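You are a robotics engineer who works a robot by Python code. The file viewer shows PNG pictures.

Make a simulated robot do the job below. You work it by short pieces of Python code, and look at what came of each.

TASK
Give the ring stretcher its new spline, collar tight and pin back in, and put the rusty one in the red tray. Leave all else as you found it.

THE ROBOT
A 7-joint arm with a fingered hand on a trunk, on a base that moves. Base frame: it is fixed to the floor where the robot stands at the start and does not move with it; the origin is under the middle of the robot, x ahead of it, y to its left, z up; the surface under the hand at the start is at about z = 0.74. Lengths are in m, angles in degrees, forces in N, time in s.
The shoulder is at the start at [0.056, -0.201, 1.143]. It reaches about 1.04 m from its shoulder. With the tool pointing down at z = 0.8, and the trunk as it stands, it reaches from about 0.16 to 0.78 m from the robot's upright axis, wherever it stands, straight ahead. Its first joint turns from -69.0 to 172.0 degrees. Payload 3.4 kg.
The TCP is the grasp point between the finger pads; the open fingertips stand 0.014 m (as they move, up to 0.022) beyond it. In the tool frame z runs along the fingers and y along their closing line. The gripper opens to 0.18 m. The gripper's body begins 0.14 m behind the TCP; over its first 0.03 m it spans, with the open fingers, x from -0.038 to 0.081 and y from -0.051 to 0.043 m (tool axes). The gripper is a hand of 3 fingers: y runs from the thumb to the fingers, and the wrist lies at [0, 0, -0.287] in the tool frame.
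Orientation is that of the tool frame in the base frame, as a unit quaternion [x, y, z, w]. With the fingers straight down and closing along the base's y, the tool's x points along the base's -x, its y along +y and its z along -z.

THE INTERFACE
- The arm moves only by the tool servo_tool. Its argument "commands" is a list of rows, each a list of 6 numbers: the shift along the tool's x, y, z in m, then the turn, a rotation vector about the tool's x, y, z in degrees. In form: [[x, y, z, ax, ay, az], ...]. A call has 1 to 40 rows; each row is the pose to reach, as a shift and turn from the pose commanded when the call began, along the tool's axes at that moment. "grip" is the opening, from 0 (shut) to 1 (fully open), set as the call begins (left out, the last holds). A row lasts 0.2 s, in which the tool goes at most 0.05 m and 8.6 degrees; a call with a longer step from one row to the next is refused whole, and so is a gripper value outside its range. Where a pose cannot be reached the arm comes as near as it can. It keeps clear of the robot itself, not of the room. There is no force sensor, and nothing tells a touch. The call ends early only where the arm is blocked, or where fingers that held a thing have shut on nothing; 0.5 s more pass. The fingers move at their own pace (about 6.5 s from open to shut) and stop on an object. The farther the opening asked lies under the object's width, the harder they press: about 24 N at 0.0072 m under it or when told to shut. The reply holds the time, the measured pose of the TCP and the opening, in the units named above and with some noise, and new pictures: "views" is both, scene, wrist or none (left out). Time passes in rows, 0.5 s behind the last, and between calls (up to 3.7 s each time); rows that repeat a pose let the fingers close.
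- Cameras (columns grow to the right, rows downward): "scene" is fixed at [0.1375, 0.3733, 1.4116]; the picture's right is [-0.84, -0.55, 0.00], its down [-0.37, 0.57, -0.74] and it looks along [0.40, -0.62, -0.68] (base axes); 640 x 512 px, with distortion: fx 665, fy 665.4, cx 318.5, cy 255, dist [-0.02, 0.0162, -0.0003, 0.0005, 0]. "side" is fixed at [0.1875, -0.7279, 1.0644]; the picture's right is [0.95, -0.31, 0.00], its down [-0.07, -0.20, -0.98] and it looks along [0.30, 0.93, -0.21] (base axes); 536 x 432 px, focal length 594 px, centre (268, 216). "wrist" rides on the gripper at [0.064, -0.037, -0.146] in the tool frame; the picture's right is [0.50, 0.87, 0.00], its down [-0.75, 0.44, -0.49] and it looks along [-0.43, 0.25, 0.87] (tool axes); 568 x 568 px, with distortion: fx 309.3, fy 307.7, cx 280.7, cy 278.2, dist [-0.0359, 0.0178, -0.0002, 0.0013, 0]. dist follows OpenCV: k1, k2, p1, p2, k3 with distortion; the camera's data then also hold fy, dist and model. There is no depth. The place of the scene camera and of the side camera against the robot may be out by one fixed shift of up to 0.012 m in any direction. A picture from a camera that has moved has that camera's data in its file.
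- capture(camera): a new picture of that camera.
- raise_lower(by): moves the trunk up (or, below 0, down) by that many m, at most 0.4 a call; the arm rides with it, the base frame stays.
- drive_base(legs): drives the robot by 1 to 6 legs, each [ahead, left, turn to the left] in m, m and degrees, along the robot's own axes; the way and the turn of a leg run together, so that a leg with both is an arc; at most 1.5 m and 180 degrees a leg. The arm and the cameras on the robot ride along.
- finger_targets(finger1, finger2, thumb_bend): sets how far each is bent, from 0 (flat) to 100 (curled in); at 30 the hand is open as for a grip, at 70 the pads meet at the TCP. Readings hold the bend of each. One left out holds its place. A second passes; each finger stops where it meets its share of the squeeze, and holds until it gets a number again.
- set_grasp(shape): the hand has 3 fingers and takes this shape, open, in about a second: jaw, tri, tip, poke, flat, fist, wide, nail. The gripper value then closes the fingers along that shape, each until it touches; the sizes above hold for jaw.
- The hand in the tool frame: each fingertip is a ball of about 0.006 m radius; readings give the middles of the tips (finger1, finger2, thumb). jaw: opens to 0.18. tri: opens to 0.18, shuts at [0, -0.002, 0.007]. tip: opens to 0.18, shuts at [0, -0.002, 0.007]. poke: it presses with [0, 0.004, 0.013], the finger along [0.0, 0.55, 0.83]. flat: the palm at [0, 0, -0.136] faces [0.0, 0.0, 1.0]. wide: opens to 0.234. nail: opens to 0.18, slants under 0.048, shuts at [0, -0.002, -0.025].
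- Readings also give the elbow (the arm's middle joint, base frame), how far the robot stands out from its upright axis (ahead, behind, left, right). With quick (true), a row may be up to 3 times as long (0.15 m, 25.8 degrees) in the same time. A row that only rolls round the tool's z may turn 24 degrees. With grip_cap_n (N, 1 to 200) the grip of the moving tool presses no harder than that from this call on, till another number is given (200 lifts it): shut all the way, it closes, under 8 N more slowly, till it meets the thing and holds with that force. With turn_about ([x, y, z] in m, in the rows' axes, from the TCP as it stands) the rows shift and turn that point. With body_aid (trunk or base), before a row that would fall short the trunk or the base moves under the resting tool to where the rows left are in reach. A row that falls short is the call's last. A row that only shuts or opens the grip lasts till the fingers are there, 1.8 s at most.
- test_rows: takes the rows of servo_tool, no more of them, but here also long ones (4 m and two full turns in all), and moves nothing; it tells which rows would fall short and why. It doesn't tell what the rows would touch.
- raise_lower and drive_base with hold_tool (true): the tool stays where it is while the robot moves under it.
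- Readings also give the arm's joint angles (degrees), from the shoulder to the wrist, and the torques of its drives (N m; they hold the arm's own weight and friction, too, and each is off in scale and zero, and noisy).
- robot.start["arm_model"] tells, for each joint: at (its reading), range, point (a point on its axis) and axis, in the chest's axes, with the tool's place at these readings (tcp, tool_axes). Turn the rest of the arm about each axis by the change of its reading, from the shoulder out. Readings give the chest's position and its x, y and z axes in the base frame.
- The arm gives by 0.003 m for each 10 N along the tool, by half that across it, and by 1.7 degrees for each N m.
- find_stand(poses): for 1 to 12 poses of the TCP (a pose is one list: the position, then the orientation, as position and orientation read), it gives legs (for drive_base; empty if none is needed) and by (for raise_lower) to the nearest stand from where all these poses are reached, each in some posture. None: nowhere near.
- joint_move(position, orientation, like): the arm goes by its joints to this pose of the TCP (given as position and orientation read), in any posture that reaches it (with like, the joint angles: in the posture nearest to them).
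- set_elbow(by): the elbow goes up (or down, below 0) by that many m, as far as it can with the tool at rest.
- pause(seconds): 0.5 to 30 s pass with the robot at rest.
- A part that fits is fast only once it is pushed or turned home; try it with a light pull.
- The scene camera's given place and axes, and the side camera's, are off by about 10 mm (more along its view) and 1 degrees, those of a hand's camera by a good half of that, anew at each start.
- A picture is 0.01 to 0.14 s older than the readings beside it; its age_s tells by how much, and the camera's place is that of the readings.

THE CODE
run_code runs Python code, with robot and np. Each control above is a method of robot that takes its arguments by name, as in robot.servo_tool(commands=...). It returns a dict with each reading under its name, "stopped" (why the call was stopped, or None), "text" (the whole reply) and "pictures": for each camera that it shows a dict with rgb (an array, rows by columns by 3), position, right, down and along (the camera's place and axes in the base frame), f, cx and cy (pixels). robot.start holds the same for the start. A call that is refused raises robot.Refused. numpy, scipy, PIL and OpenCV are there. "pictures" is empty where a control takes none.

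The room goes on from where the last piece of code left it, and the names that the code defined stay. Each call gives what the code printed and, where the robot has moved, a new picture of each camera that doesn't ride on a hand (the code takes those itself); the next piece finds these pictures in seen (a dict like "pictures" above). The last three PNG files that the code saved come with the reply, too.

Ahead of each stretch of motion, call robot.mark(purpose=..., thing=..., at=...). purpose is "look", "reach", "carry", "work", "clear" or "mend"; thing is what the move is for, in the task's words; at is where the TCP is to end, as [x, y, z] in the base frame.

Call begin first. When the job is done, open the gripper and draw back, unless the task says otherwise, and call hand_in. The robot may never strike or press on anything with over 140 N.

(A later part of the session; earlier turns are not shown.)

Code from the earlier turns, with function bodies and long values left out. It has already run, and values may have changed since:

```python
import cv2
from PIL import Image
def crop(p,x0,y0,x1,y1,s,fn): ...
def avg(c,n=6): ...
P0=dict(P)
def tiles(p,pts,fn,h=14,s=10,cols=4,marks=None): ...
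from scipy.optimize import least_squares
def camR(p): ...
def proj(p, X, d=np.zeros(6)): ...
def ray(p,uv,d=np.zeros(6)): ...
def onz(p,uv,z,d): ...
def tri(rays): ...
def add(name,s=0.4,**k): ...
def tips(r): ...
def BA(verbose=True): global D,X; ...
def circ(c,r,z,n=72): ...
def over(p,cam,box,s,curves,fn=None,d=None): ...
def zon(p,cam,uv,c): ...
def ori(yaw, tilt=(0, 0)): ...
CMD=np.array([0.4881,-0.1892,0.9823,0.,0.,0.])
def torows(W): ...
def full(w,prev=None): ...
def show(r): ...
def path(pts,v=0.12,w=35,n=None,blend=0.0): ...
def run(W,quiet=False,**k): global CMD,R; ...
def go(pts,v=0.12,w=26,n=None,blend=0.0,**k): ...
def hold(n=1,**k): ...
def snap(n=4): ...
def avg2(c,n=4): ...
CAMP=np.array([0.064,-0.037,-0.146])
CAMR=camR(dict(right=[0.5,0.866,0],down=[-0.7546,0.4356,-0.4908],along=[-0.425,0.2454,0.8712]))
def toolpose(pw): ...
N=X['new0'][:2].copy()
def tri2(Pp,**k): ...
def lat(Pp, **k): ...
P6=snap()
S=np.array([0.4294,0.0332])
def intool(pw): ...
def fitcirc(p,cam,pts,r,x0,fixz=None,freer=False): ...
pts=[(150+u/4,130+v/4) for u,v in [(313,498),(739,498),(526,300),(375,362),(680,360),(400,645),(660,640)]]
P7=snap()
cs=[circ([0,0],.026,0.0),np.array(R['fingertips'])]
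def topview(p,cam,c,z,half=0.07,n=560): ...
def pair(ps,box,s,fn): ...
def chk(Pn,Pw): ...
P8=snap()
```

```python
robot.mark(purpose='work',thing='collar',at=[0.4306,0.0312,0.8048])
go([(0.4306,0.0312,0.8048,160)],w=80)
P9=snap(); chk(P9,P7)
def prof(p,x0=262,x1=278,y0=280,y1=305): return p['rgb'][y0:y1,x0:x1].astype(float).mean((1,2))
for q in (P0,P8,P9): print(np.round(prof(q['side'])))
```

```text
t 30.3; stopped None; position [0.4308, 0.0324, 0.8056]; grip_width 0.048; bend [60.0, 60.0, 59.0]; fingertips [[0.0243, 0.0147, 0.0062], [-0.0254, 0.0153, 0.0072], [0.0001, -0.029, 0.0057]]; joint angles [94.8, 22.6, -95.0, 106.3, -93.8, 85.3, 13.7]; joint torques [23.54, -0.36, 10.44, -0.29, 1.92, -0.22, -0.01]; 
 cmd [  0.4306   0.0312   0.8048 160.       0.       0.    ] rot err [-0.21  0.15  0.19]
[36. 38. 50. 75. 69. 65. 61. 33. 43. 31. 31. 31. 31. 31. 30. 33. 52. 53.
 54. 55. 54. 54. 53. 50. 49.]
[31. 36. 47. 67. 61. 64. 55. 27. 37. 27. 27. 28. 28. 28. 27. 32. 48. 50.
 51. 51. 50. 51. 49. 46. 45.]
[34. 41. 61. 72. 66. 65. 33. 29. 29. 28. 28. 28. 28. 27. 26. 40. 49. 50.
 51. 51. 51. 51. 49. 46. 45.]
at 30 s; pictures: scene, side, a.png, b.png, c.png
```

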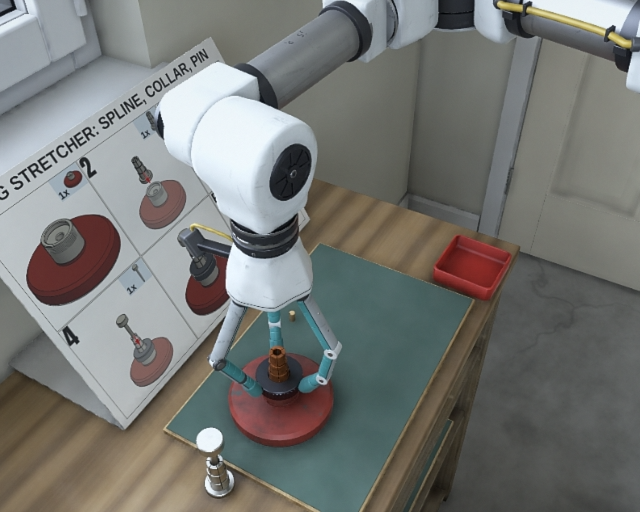

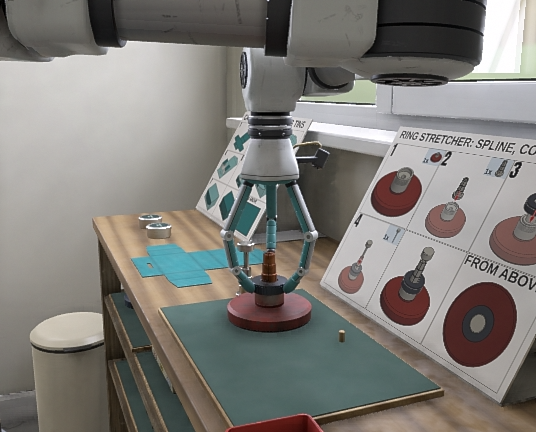

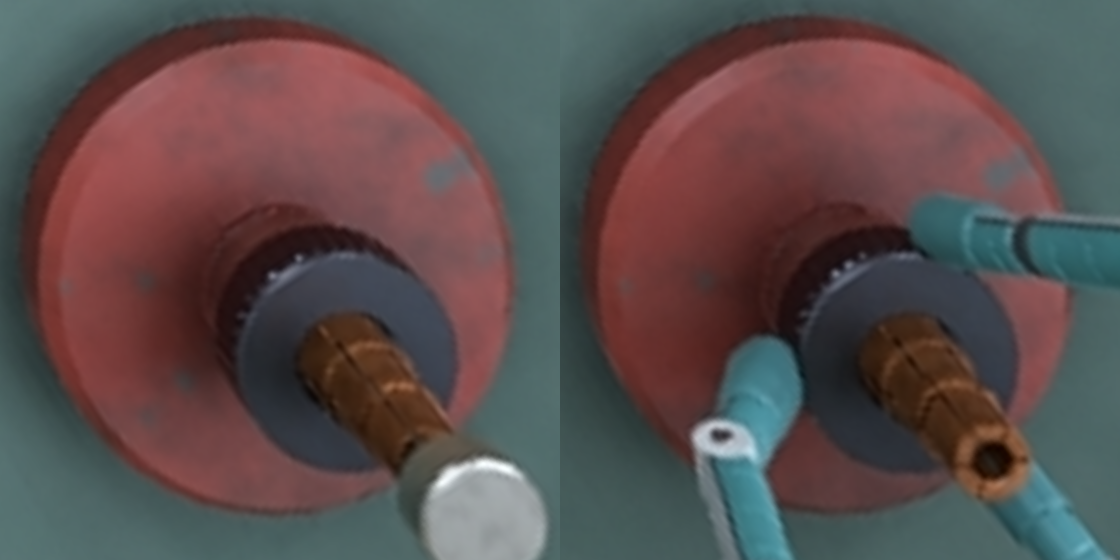

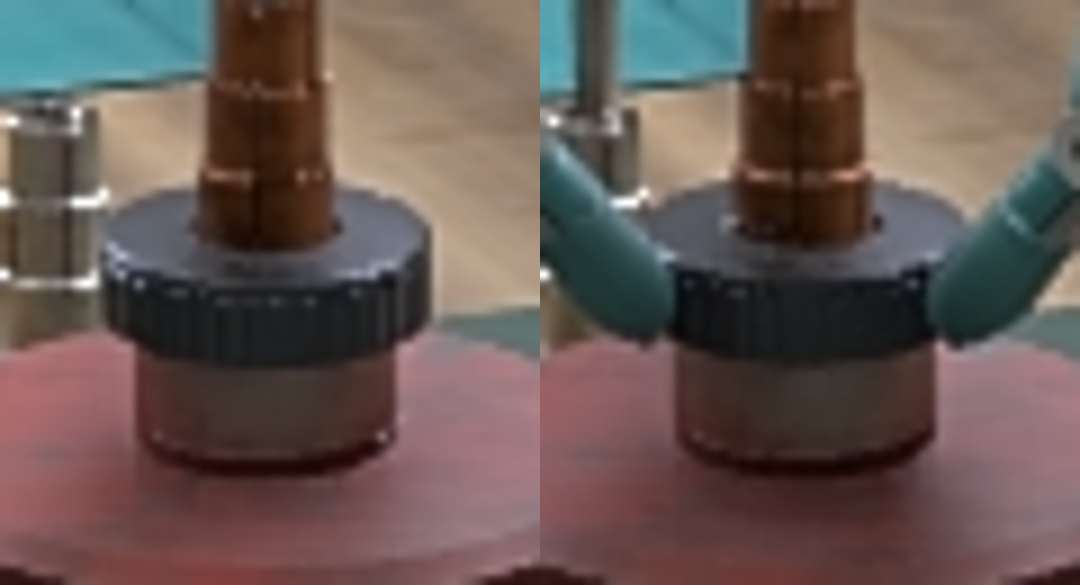

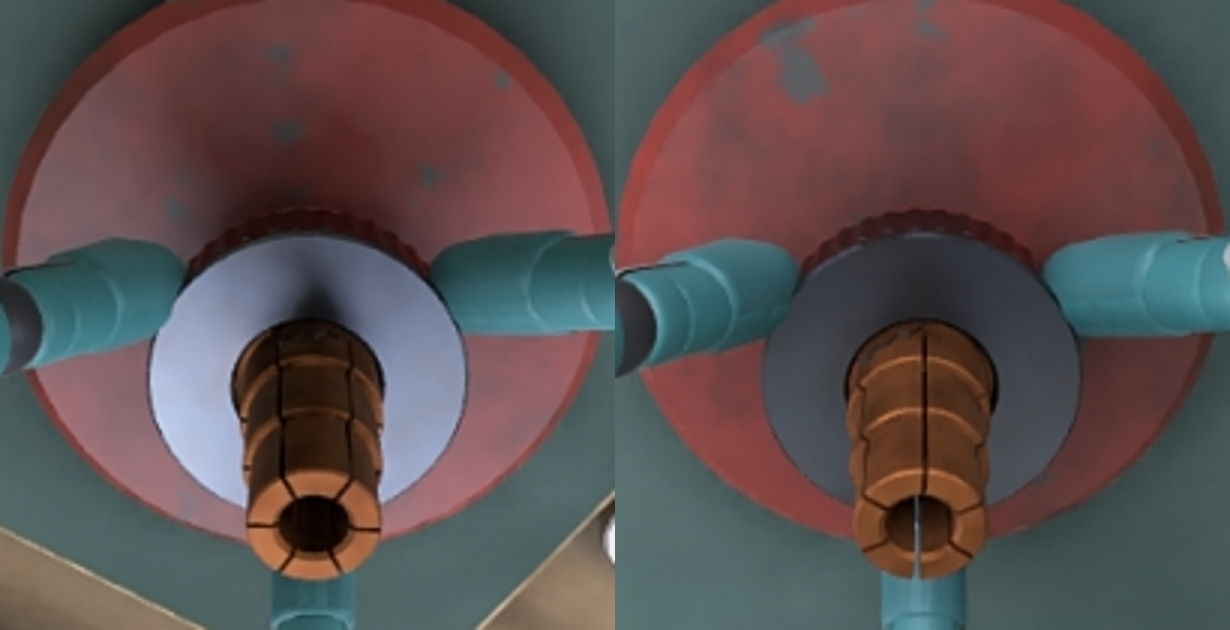

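```python
robot.mark(purpose='work',thing='collar',at=[0.4306,0.0312,0.807])
go([(0.4306,0.0312,0.807,341)],w=90)
P10=snap(); chk(P10,P7)
for q in (P0,P9,P10): print(np.round(prof(q['side'],255,262,276,300)),np.round(prof(q['side'],278,284,276,300)),sep='\n')
```

```text
t 33.9; stopped None; position [0.4298, 0.0314, 0.8066]; grip_width 0.0483; bend [61.0, 60.0, 59.0]; fingertips [[0.0234, 0.0141, 0.0056], [-0.0263, 0.0152, 0.0073], [0.0001, -0.029, 0.0057]]; joint angles [96.9, 22.8, -97.1, 106.7, -92.3, 83.1, -166.8]; joint torques [25.69, 1.51, 12.42, -1.94, 1.16, 0.03, -0.05]; 
 cmd [  0.4306   0.0312   0.807  341.       0.       0.    ] rot err [ 0.13  0.09 -0.23]
[109.  96. 100.  98.  95. 100.  99. 100. 102.  75.  50.  41.  28.  28.
  28.  27.  26.  30.  40.  54.  55.  55.  56.  55.]
[129. 107. 113. 116. 117. 118. 118. 119. 133. 116.  39.  45.  36.  35.
  36.  35.  33.  34.  46.  62.  60.  59.  59.  58.]
[89. 88. 89. 99. 90. 86. 85. 87. 79. 39. 29. 24. 20. 20. 20. 19. 19. 27.
 43. 51. 50. 51. 52. 51.]
[112. 109. 115. 116. 116. 118. 119. 127.  96.  52.  44.  33.  28.  26.
  26.  21.  21.  34.  53.  59.  58.  57.  57.  56.]
[ 87.  92.  89.  88.  93.  95.  96. 103.  73.  34.  34.  25.  24.  24.
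  24.  23.  25.  37.  51.  51.  51.  51.  51.  51.]
[107. 112. 115. 114. 117. 117. 117. 135.  94.  42.  34.  29.  29.  30.
  30.  29.  32.  51.  68.  67.  66.  65.  64.  63.]
at 34 s; pictures: scene, side, a.png, b.png, c.png
```

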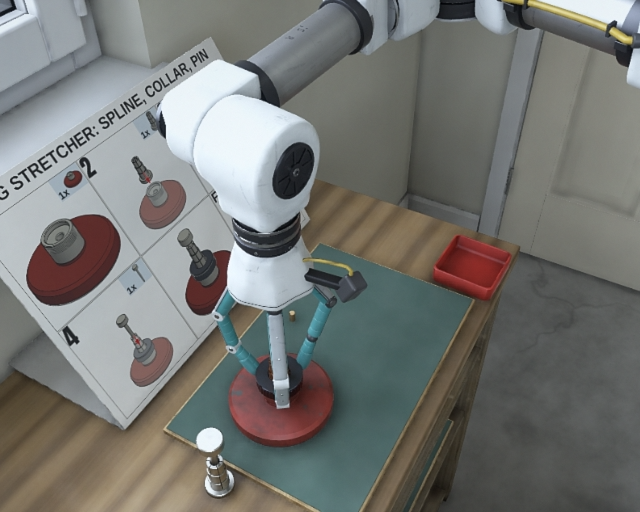

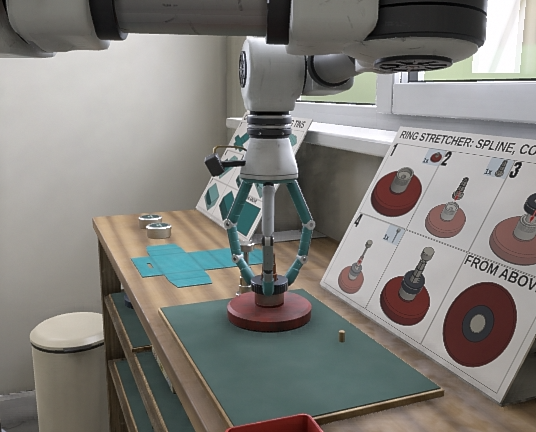

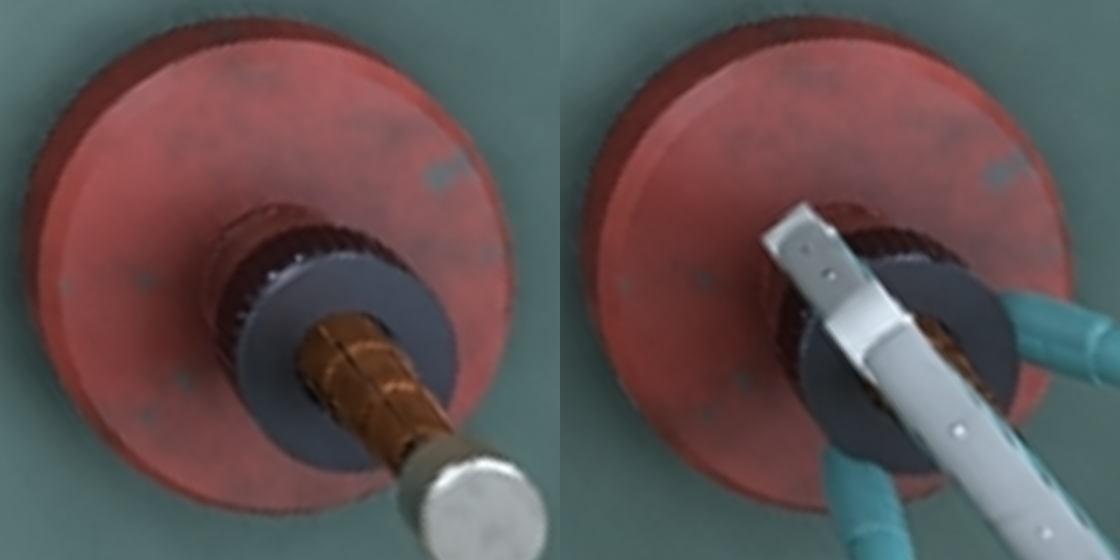

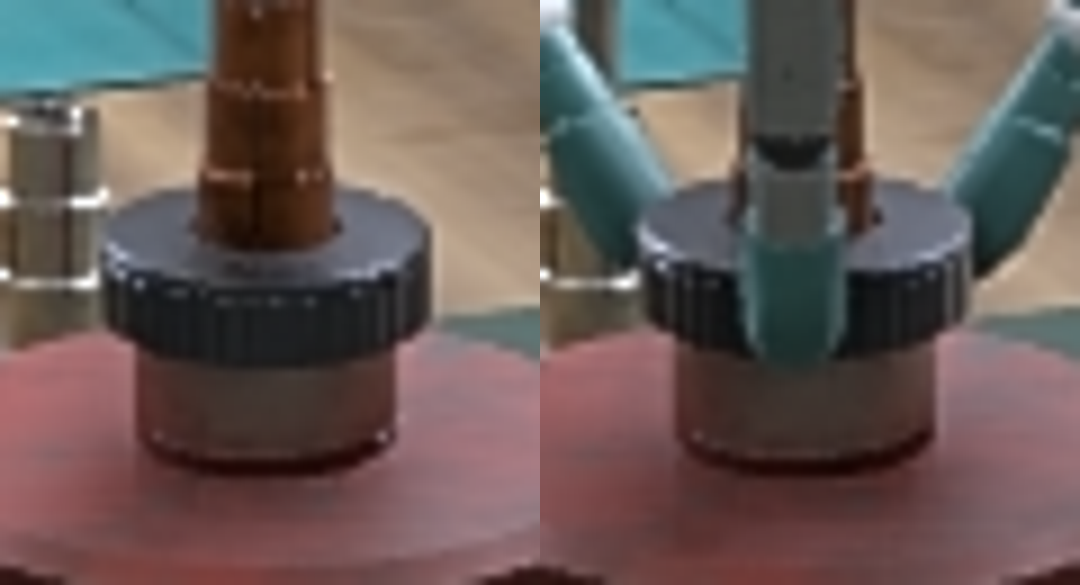

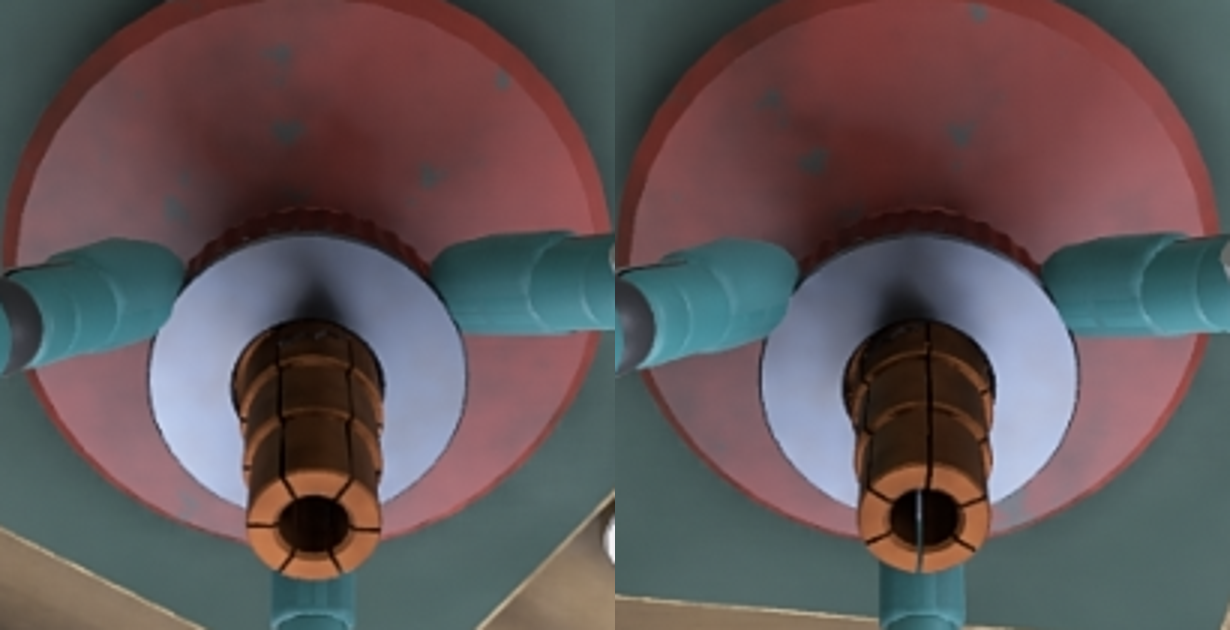

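```python
CX,CY=0.4306,0.0312
def stroke(z,yaw,grip,w,pre=1,**k):
    return run(np.vstack([[CMD.copy()]*pre,path([(CMD[0],CMD[1],z,yaw)],w=w)]),grip=grip,**k)
robot.mark(purpose='reach',thing='collar',at=[CX,CY,0.805])
stroke(0.805,8,0.37,112)
robot.mark(purpose='work',thing='collar',at=[CX,CY,0.8085])
stroke(0.8085,341,0,100)
P11=snap(); chk(P11,P7)
for q in (P10,P11): print(np.round(prof(q['side'],255,262,276,300)),np.round(prof(q['side'],278,284,276,300)),sep='\n')
```

```text
t 39.9; stopped None; position [0.4296, 0.0313, 0.8061]; grip_width 0.0672; bend [56.0, 55.0, 55.0]; fingertips [[0.0342, 0.0201, 0.0075], [-0.034, 0.0208, 0.0076], [0.0005, -0.0392, 0.0068]]; joint angles [91.0, 23.2, -90.6, 106.6, -96.1, 88.7, 165.4]; joint torques [22.99, 1.61, 10.33, -1.57, 0.93, -0.03, -0.02]; 
 cmd [0.4306 0.0312 0.805  8.     0.     0.    ] rot err [0.11 0.12 0.15]
t 46.5; stopped None; position [0.4299, 0.0318, 0.8074]; grip_width 0.0484; bend [61.0, 60.0, 59.0]; fingertips [[0.0244, 0.015, 0.0065], [-0.0254, 0.0168, 0.0064], [-0.0009, -0.0296, 0.0059]]; joint angles [96.9, 22.8, -96.9, 106.8, -92.3, 83.3, -166.6]; joint torques [28.11, 1.01, 12.98, -2.35, 0.71, 0.06, -0.04]; 
 cmd [  0.4306   0.0312   0.8085 341.       0.       0.    ] rot err [ 0.24  0.08 -0.23]
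[ 87.  92.  89.  88.  93.  95.  96. 103.  73.  34.  34.  25.  24.  24.
  24.  23.  25.  37.  51.  51.  51.  51.  51.  51.]
[107. 112. 115. 114. 117. 117. 117. 135.  94.  42.  34.  29.  29.  30.
  30.  29.  32.  51.  68.  67.  66.  65.  64.  63.]
[ 92.  91.  86.  93.  95.  96. 105.  72.  37.  36.  26.  25.  24.  24.
  21.  28.  68.  69.  50.  50.  51.  52.  53.  52.]
[110. 114. 114. 116. 116. 117. 138. 121.  50.  43.  33.  32.  33.  33.
  31.  35.  57.  56.  69.  68.  67.  66.  66.  65.]
at 47 s; pictures: scene, side, a.png, b.png, c.png
```

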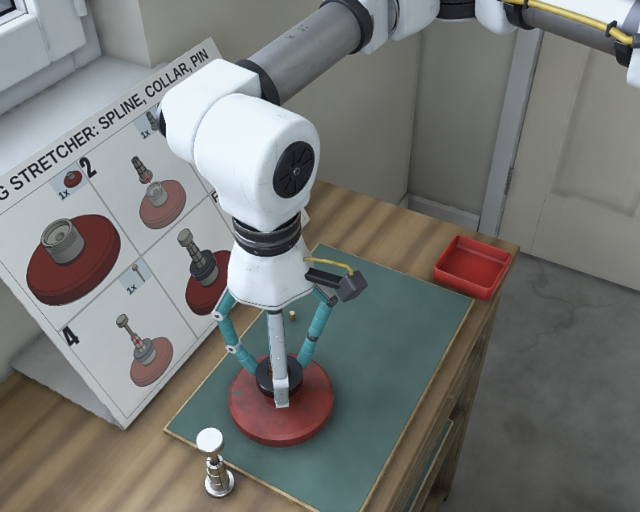

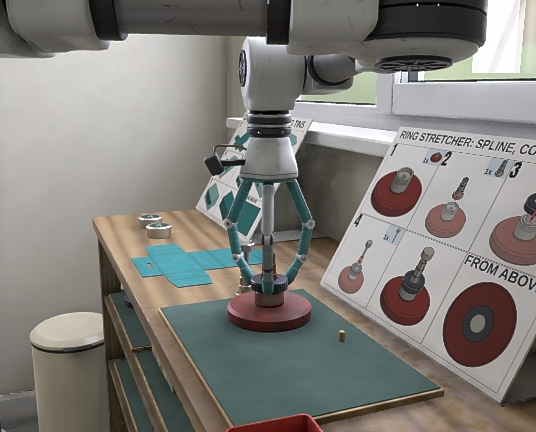

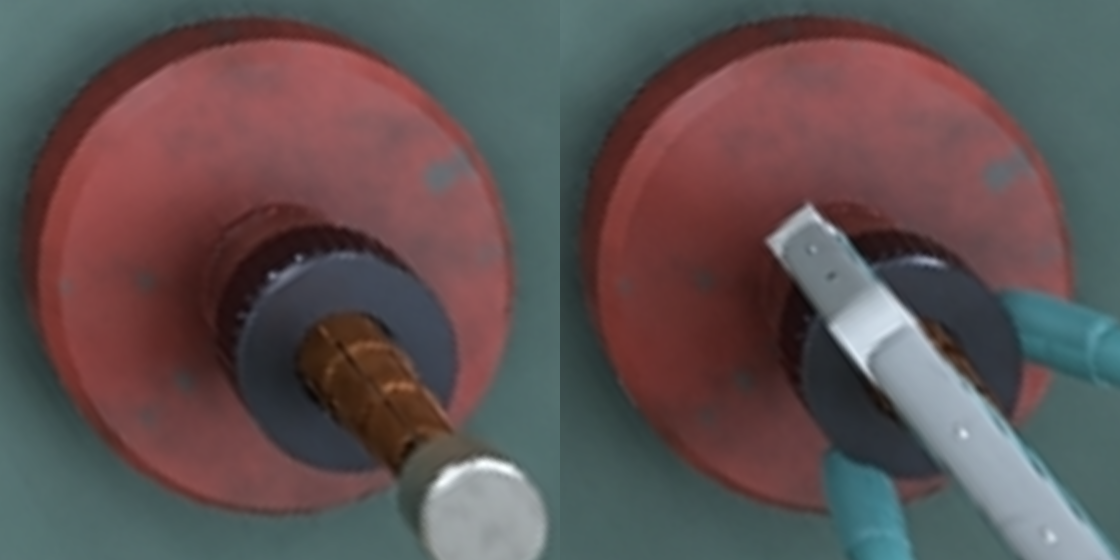

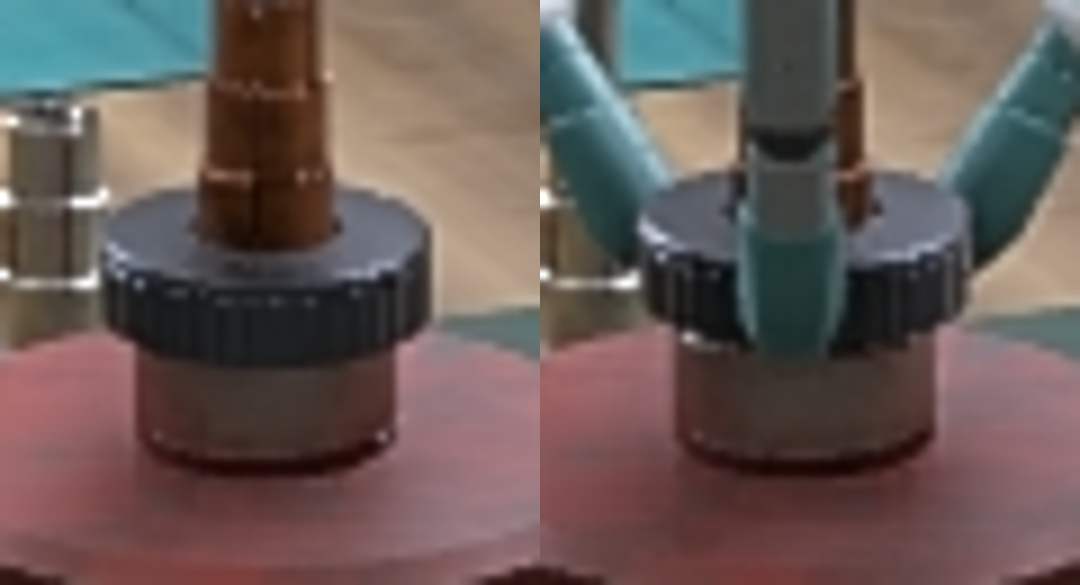

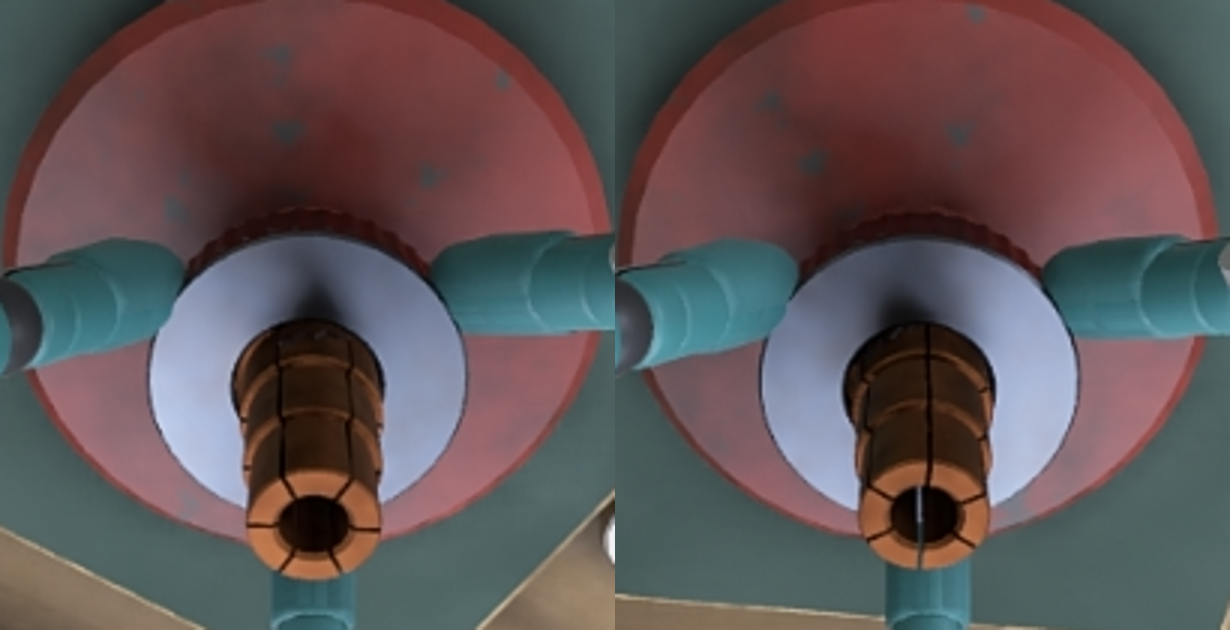

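```python
robot.mark(purpose='reach',thing='collar',at=[CX,CY,0.8063])
stroke(0.8063,8,0.37,112)
robot.mark(purpose='work',thing='collar',at=[CX,CY,0.8095])
stroke(0.8095,341,0,100)
P12=snap(); chk(P12,P11)
for q in (P11,P12): print(np.round(prof(q['side'],255,262,276,300)),np.round(prof(q['side'],278,284,276,300)),sep='\n')
```

```text
t 52.6; stopped None; position [0.4301, 0.0313, 0.8079]; grip_width 0.0673; bend [55.0, 55.0, 55.0]; fingertips [[0.0335, 0.0199, 0.0072], [-0.0342, 0.0203, 0.007], [-0.0005, -0.0402, 0.0068]]; joint angles [92.2, 23.2, -91.4, 106.8, -95.4, 88.1, 165.7]; joint torques [23.08, 1.6, 10.58, -0.78, 0.92, 0.02, 0.03]; 
 cmd [0.4306 0.0312 0.8063 8.     0.     0.    ] rot err [0.11 0.01 0.02]
t 59.2; stopped None; position [0.4296, 0.031, 0.8074]; grip_width 0.0484; bend [60.0, 60.0, 59.0]; fingertips [[0.0252, 0.0149, 0.0075], [-0.0249, 0.0143, 0.0069], [0.0008, -0.0294, 0.0059]]; joint angles [96.8, 23.0, -96.5, 106.9, -92.4, 83.6, -166.7]; joint torques [26.54, 0.62, 11.69, -2.14, 1.12, 0.09, -0.06]; 
 cmd [  0.4306   0.0312   0.8095 341.       0.       0.    ] rot err [ 0.36  0.06 -0.11]
[ 92.  91.  86.  93.  95.  96. 105.  72.  37.  36.  26.  25.  24.  24.
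  21.  28.  68.  69.  50.  50.  51.  52.  53.  52.]
[110. 114. 114. 116. 116. 117. 138. 121.  50.  43.  33.  32.  33.  33.
  31.  35.  57.  56.  69.  68.  67.  66.  66.  65.]
[ 95.  91.  95.  96.  96. 103.  73.  37.  31.  22.  24.  24.  24.  20.
  36.  95. 114.  79.  49.  51.  52.  54.  54.  53.]
[114. 114. 118. 118. 119. 141. 115.  47.  41.  33.  34.  34.  33.  32.
  36.  54.  71.  63.  66.  66.  66.  66.  65.  64.]
at 59 s; pictures: scene, side, a.png, b.png, c.png
```

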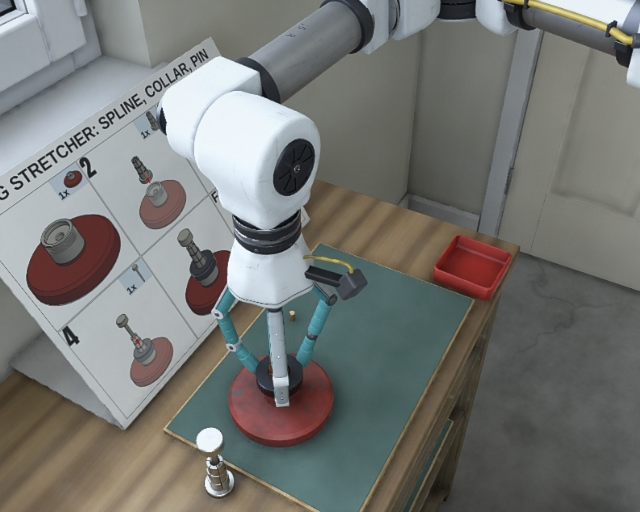

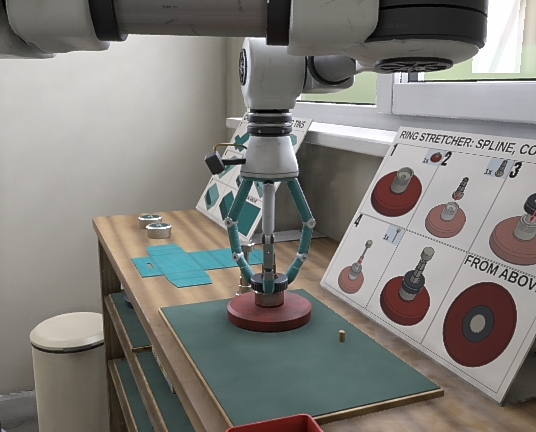

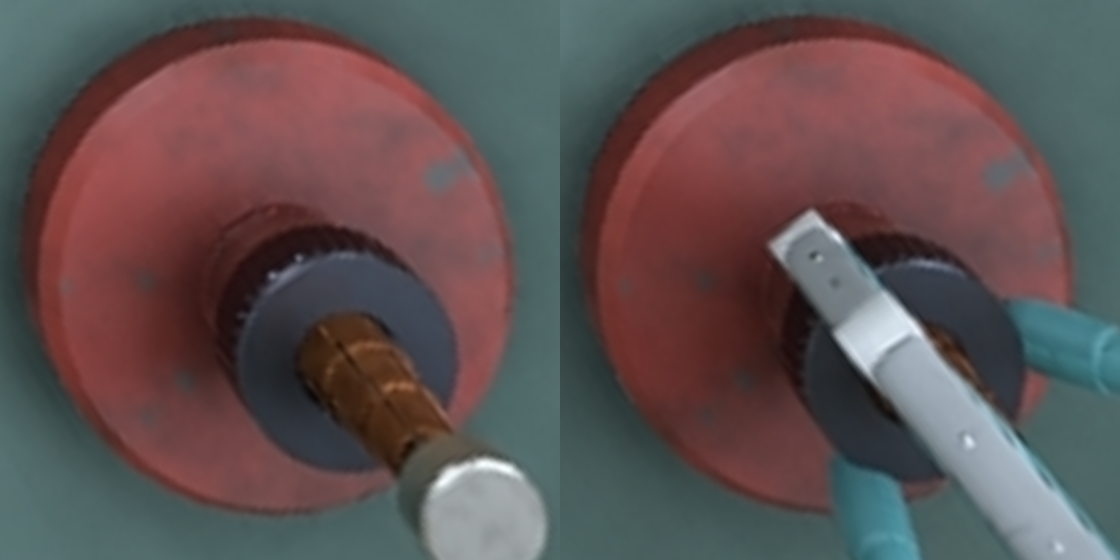

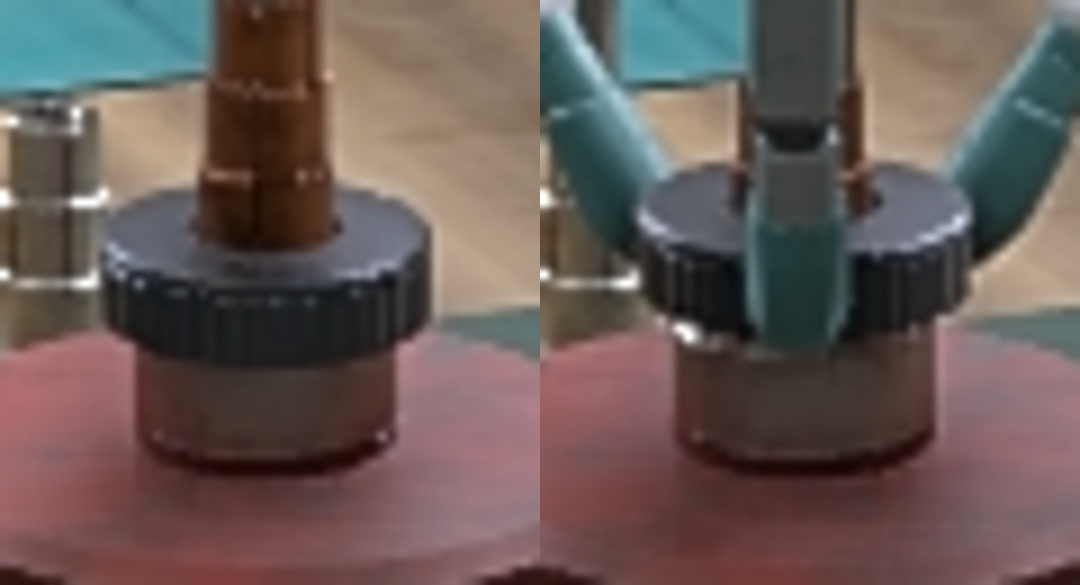

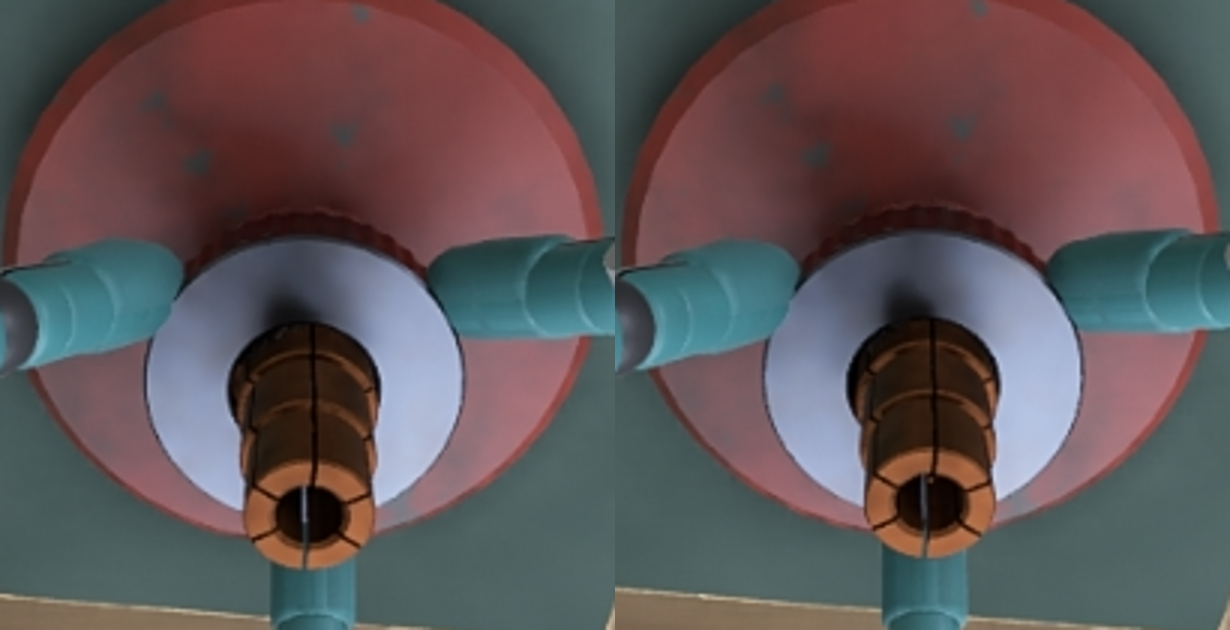

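```python
robot.mark(purpose='reach',thing='collar',at=[CX,CY,0.8075])
stroke(0.8075,8,0.37,112)
robot.mark(purpose='work',thing='collar',at=[CX,CY,0.811])
stroke(0.811,341,0,100)
P13=snap(); chk(P13,P12)
for q in (P12,P13): print(np.round(prof(q['side'],255,262,276,300)),np.round(prof(q['side'],278,284,276,300)),sep='\n')
```

```text
t 65.3; stopped None; position [0.4301, 0.0335, 0.8089]; grip_width 0.0667; bend [55.0, 55.0, 55.0]; fingertips [[0.0338, 0.021, 0.0069], [-0.0345, 0.0201, 0.0078], [-0.0004, -0.0401, 0.0071]]; joint angles [92.6, 23.0, -91.7, 106.6, -95.0, 87.9, 165.8]; joint torques [22.73, 1.96, 10.02, -1.53, 1.03, 0.06, 0.01]; 
 cmd [0.4306 0.0312 0.8075 8.     0.     0.    ] rot err [-0.01  0.11 -0.09]
t 72.0; stopped None; position [0.43, 0.0325, 0.8129]; grip_width 0.048; bend [60.0, 60.0, 59.0]; fingertips [[0.0249, 0.0143, 0.0067], [-0.0257, 0.0154, 0.0072], [0.0009, -0.0282, 0.0061]]; joint angles [96.9, 22.9, -96.3, 106.7, -92.0, 84.0, -167.1]; joint torques [23.19, 1.57, 10.77, -1.74, 1.06, -0.05, -0.1]; 
 cmd [  0.4306   0.0312   0.811  341.       0.       0.    ] rot err [0.13 0.09 0.11]
[ 95.  91.  95.  96.  96. 103.  73.  37.  31.  22.  24.  24.  24.  20.
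  36.  95. 114.  79.  49.  51.  52.  54.  54.  53.]
[114. 114. 118. 118. 119. 141. 115.  47.  41.  33.  34.  34.  33.  32.
  36.  54.  71.  63.  66.  66.  66.  66.  65.  64.]
[ 97. 102.  91.  42.  30.  26.  23.  23.  22.  20.  28.  68. 121. 135.
 139. 140. 138.  94.  53.  54.  55.  55.  58.  58.]
[117. 146. 149.  69.  56.  42.  42.  42.  41.  40.  39.  57.  80.  83.
  83.  80.  80.  79.  75.  76.  75.  73.  75.  75.]
at 72 s; pictures: scene, side, a.png, b.png, c.png
```

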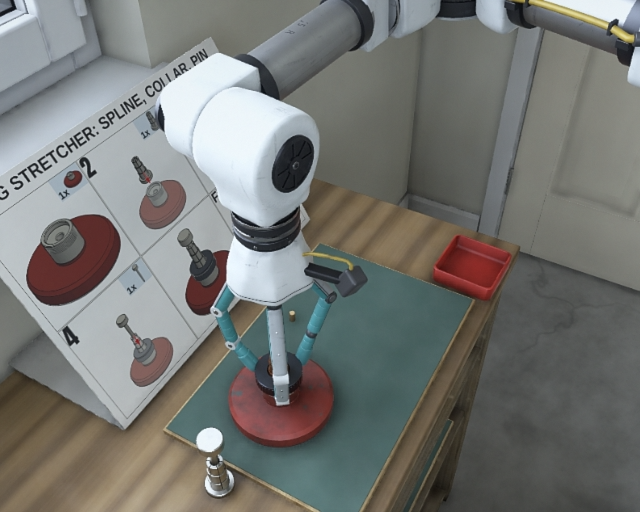

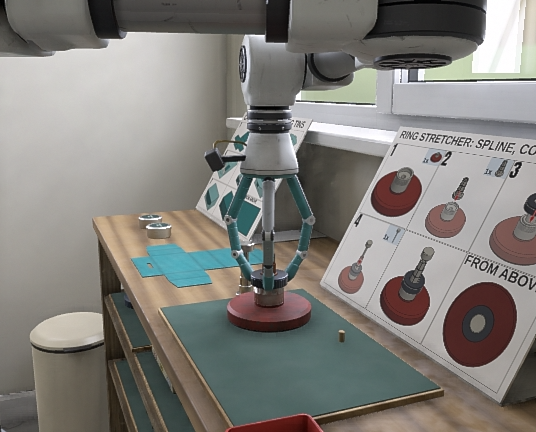

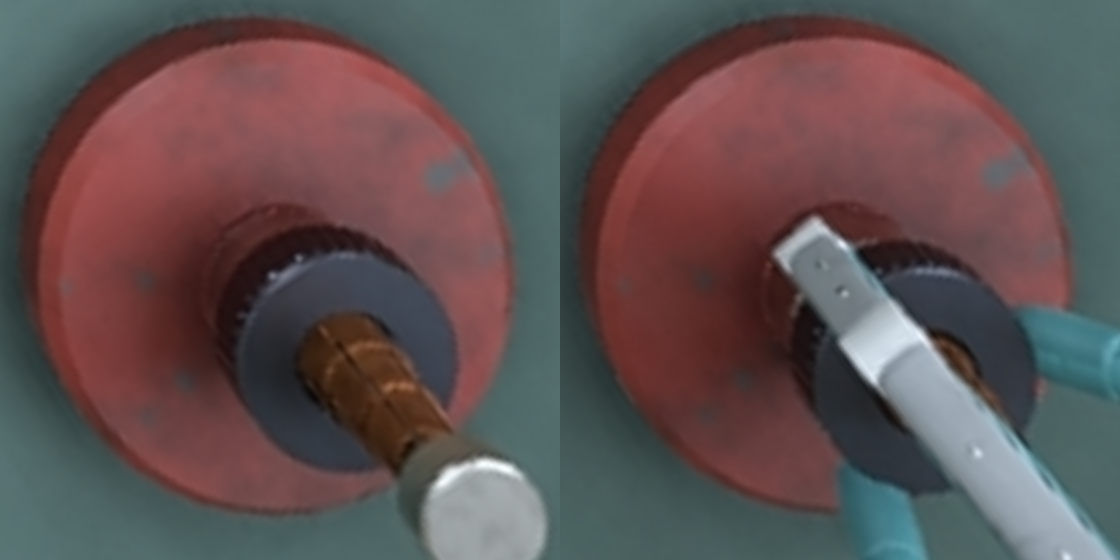

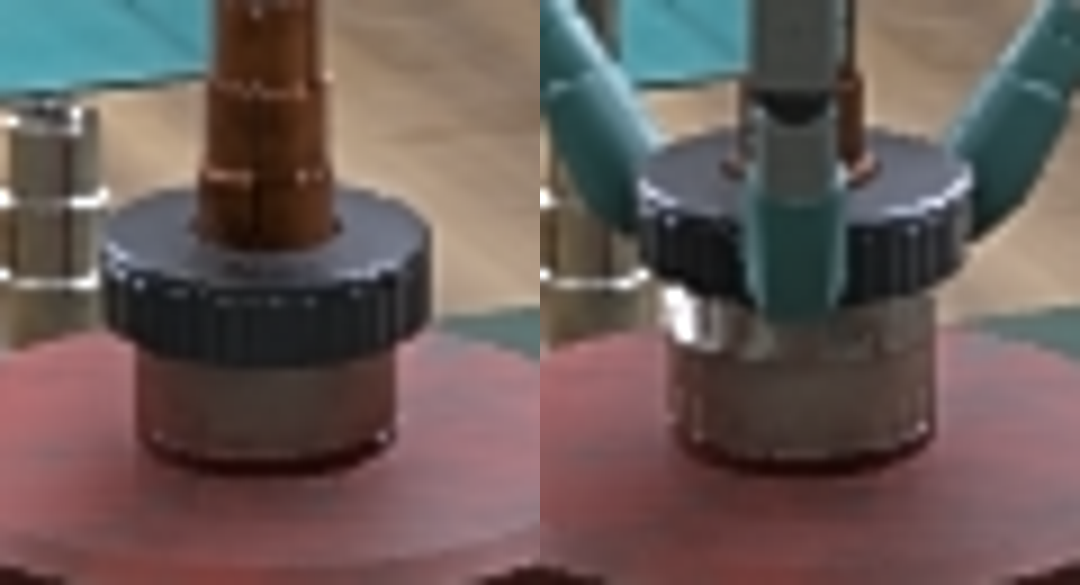

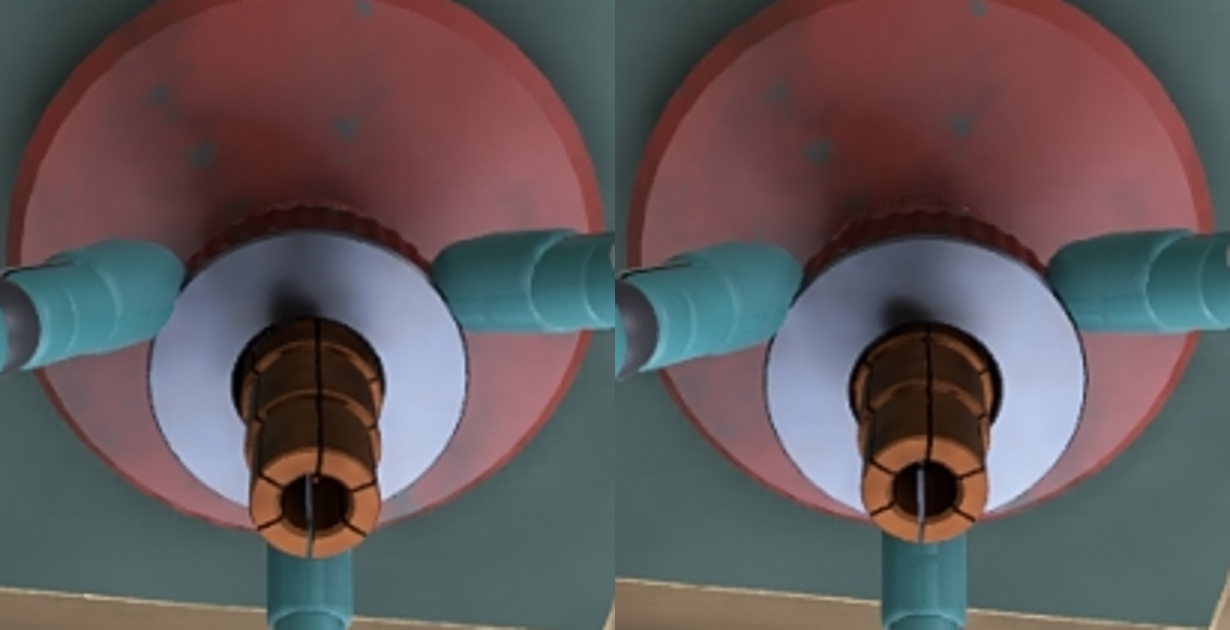

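```python
print('peg bottom',zon(P0['side'],'side',(342,340.9),X['peg']), 'base bottom front',zon(P0['side'],'side',(269.7,220+893/8),S-0.06*np.array([.303,.953])))
robot.mark(purpose='carry',thing='collar',at=[0.40,-0.10,0.764])
go([(CX,CY,0.880,338),(0.40,-0.10,0.865,300),(0.40,-0.10,0.768,280)],v=0.09,blend=0.010)
P14=snap()
C=np.array([0.399,-0.098])
cs=[circ(C,.026,.7575),circ(C,.026,.7705)]
over(P14['scene'],'scene',(230,300,410,450),5,cs,'a.png');over(P14['side'],'side',(215,240,355,375),7,cs,'b.png');over(P14['wrist'],'wrist',(0,0,568,568),1.5,cs,'c.png')
```

```text
peg bottom (np.float64(0.751904233218517), np.float64(2.866589752612453e-05)) base bottom front (np.float64(0.7537931255829922), np.float64(0.00013306098683208174))
t 77.6; stopped None; position [0.3992, -0.1001, 0.768]; grip_width 0.0481; bend [60.0, 60.0, 59.0]; fingertips [[0.0249, 0.0143, 0.0067], [-0.0254, 0.0161, 0.0069], [0.0009, -0.0282, 0.0061]]; joint angles [94.2, 43.6, -100.6, 120.6, -98.5, 80.6, -112.3]; joint torques [20.11, 1.06, 9.14, -1.05, 0.93, -0.06, -0.08]; 
 cmd [  0.4    -0.1     0.768 280.      0.      0.   ] rot err [-0.25  0.06  0.23]
at 78 s; pictures: scene, side, a.png, b.png, c.png
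```

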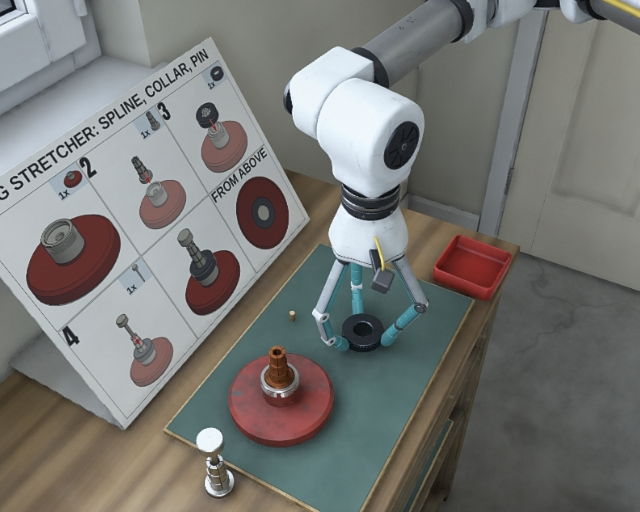

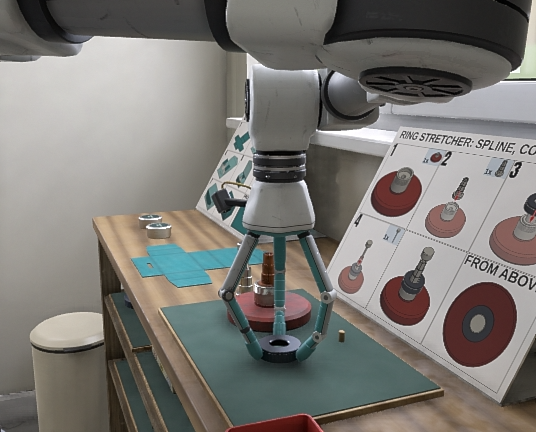

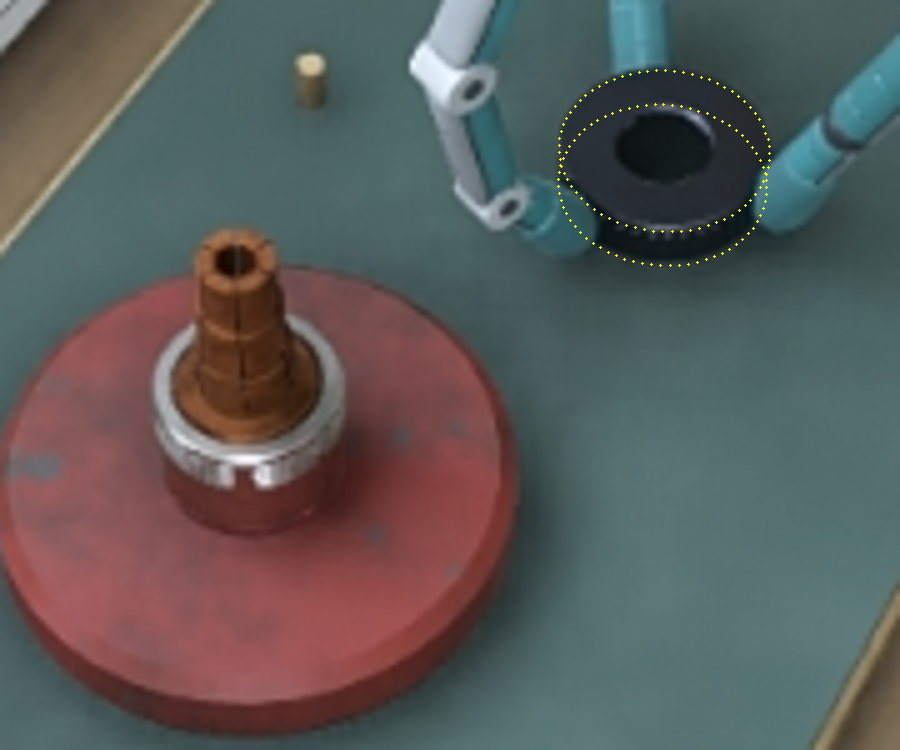

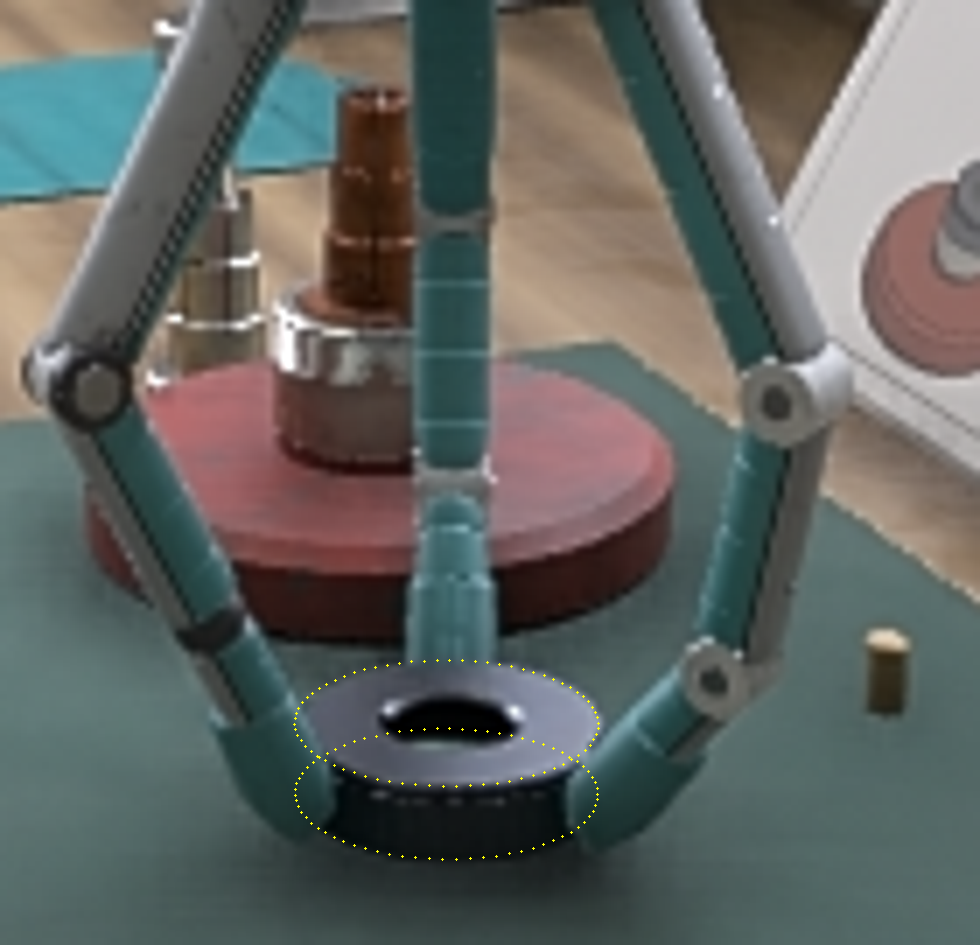

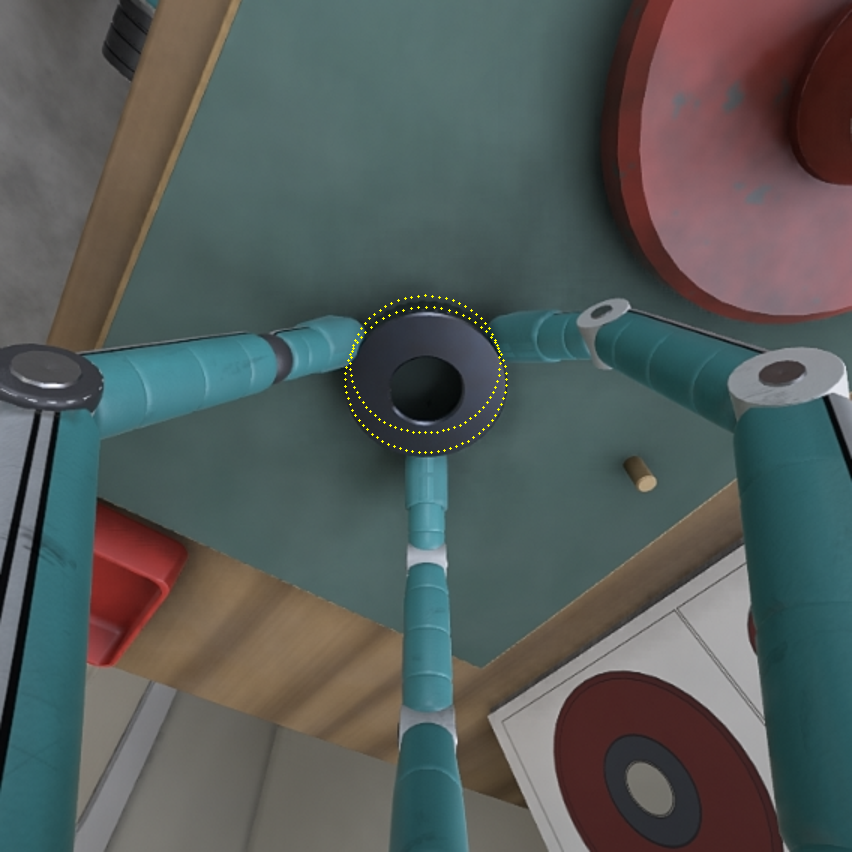

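```python
go([(0.40,-0.10,0.7625,280)],v=0.02)
COL=CMD.copy()
robot.mark(purpose='clear',thing='collar',at=[0.40,-0.10,0.86])
W=path([(0.40,-0.10,0.86,280),(CX,CY,0.895,280),(CX,CY,0.865,280)],v=0.12,blend=0.015)
run(np.vstack([[CMD.copy()],W]),grip=0.36)
robot.mark(purpose='reach',thing='rusty spline',at=[CX,CY,0.8285])
go([(CX,CY,0.8285,280)],v=0.05,grip=0.21)
P15=snap()
cs=[circ(S,.0207,.801),circ(S,.016,.801),tips(R)]
over(P15['scene'],'scene',(230,300,410,450),5,cs,'a.png');over(P15['side'],'side',(215,240,355,375),7,cs,'b.png');over(intool(P15['wrist']),'wrist',(180,140,380,340),4,[np.array([[0,0,z] for z in np.arange(-.015,.03,.005)])],'c.png')
```

```text
t 78.4; stopped None; position [0.3996, -0.1003, 0.7631]; grip_width 0.0481; bend [60.0, 60.0, 59.0]; fingertips [[0.0249, 0.0143, 0.0067], [-0.0254, 0.0161, 0.0069], [0.0009, -0.0282, 0.0061]]; joint angles [93.8, 43.6, -100.9, 120.5, -99.0, 80.3, -112.3]; joint torques [19.98, 1.43, 8.76, -0.77, 0.88, 0.0, -0.03]; 
 cmd [  0.4     -0.1      0.7625 280.       0.       0.    ] rot err [-0.25  0.06  0.23]
t 83.3; stopped None; position [0.4312, 0.0304, 0.866]; grip_width 0.0647; bend [55.0, 55.0, 56.0]; fingertips [[0.0345, 0.0192, 0.0079], [-0.0338, 0.0208, 0.0071], [-0.0007, -0.0379, 0.007]]; joint angles [102.0, 22.9, -94.1, 107.0, -86.4, 86.9, -106.4]; joint torques [23.0, 1.7, 9.75, -2.52, 0.83, -0.13, -0.07]; 
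 cmd [  0.4306   0.0312   0.865  280.       0.       0.    ] rot err [-0.25  0.06  0.23]
t 84.8; stopped None; position [0.4295, 0.0316, 0.8307]; grip_width 0.0383; bend [62.0, 62.0, 61.0]; fingertips [[0.0219, 0.0126, 0.0073], [-0.022, 0.0124, 0.0076], [0.0004, -0.0247, 0.0077]]; joint angles [99.0, 22.6, -96.2, 106.8, -90.0, 84.6, -106.0]; joint torques [23.3, 1.46, 9.84, -1.47, 0.82, -0.18, 0.02]; 
 cmd [  0.4306   0.0312   0.8285 280.       0.       0.    ] rot err [-0.25  0.06  0.23]
at 85 s; pictures: scene, side, a.png, b.png, c.png
```

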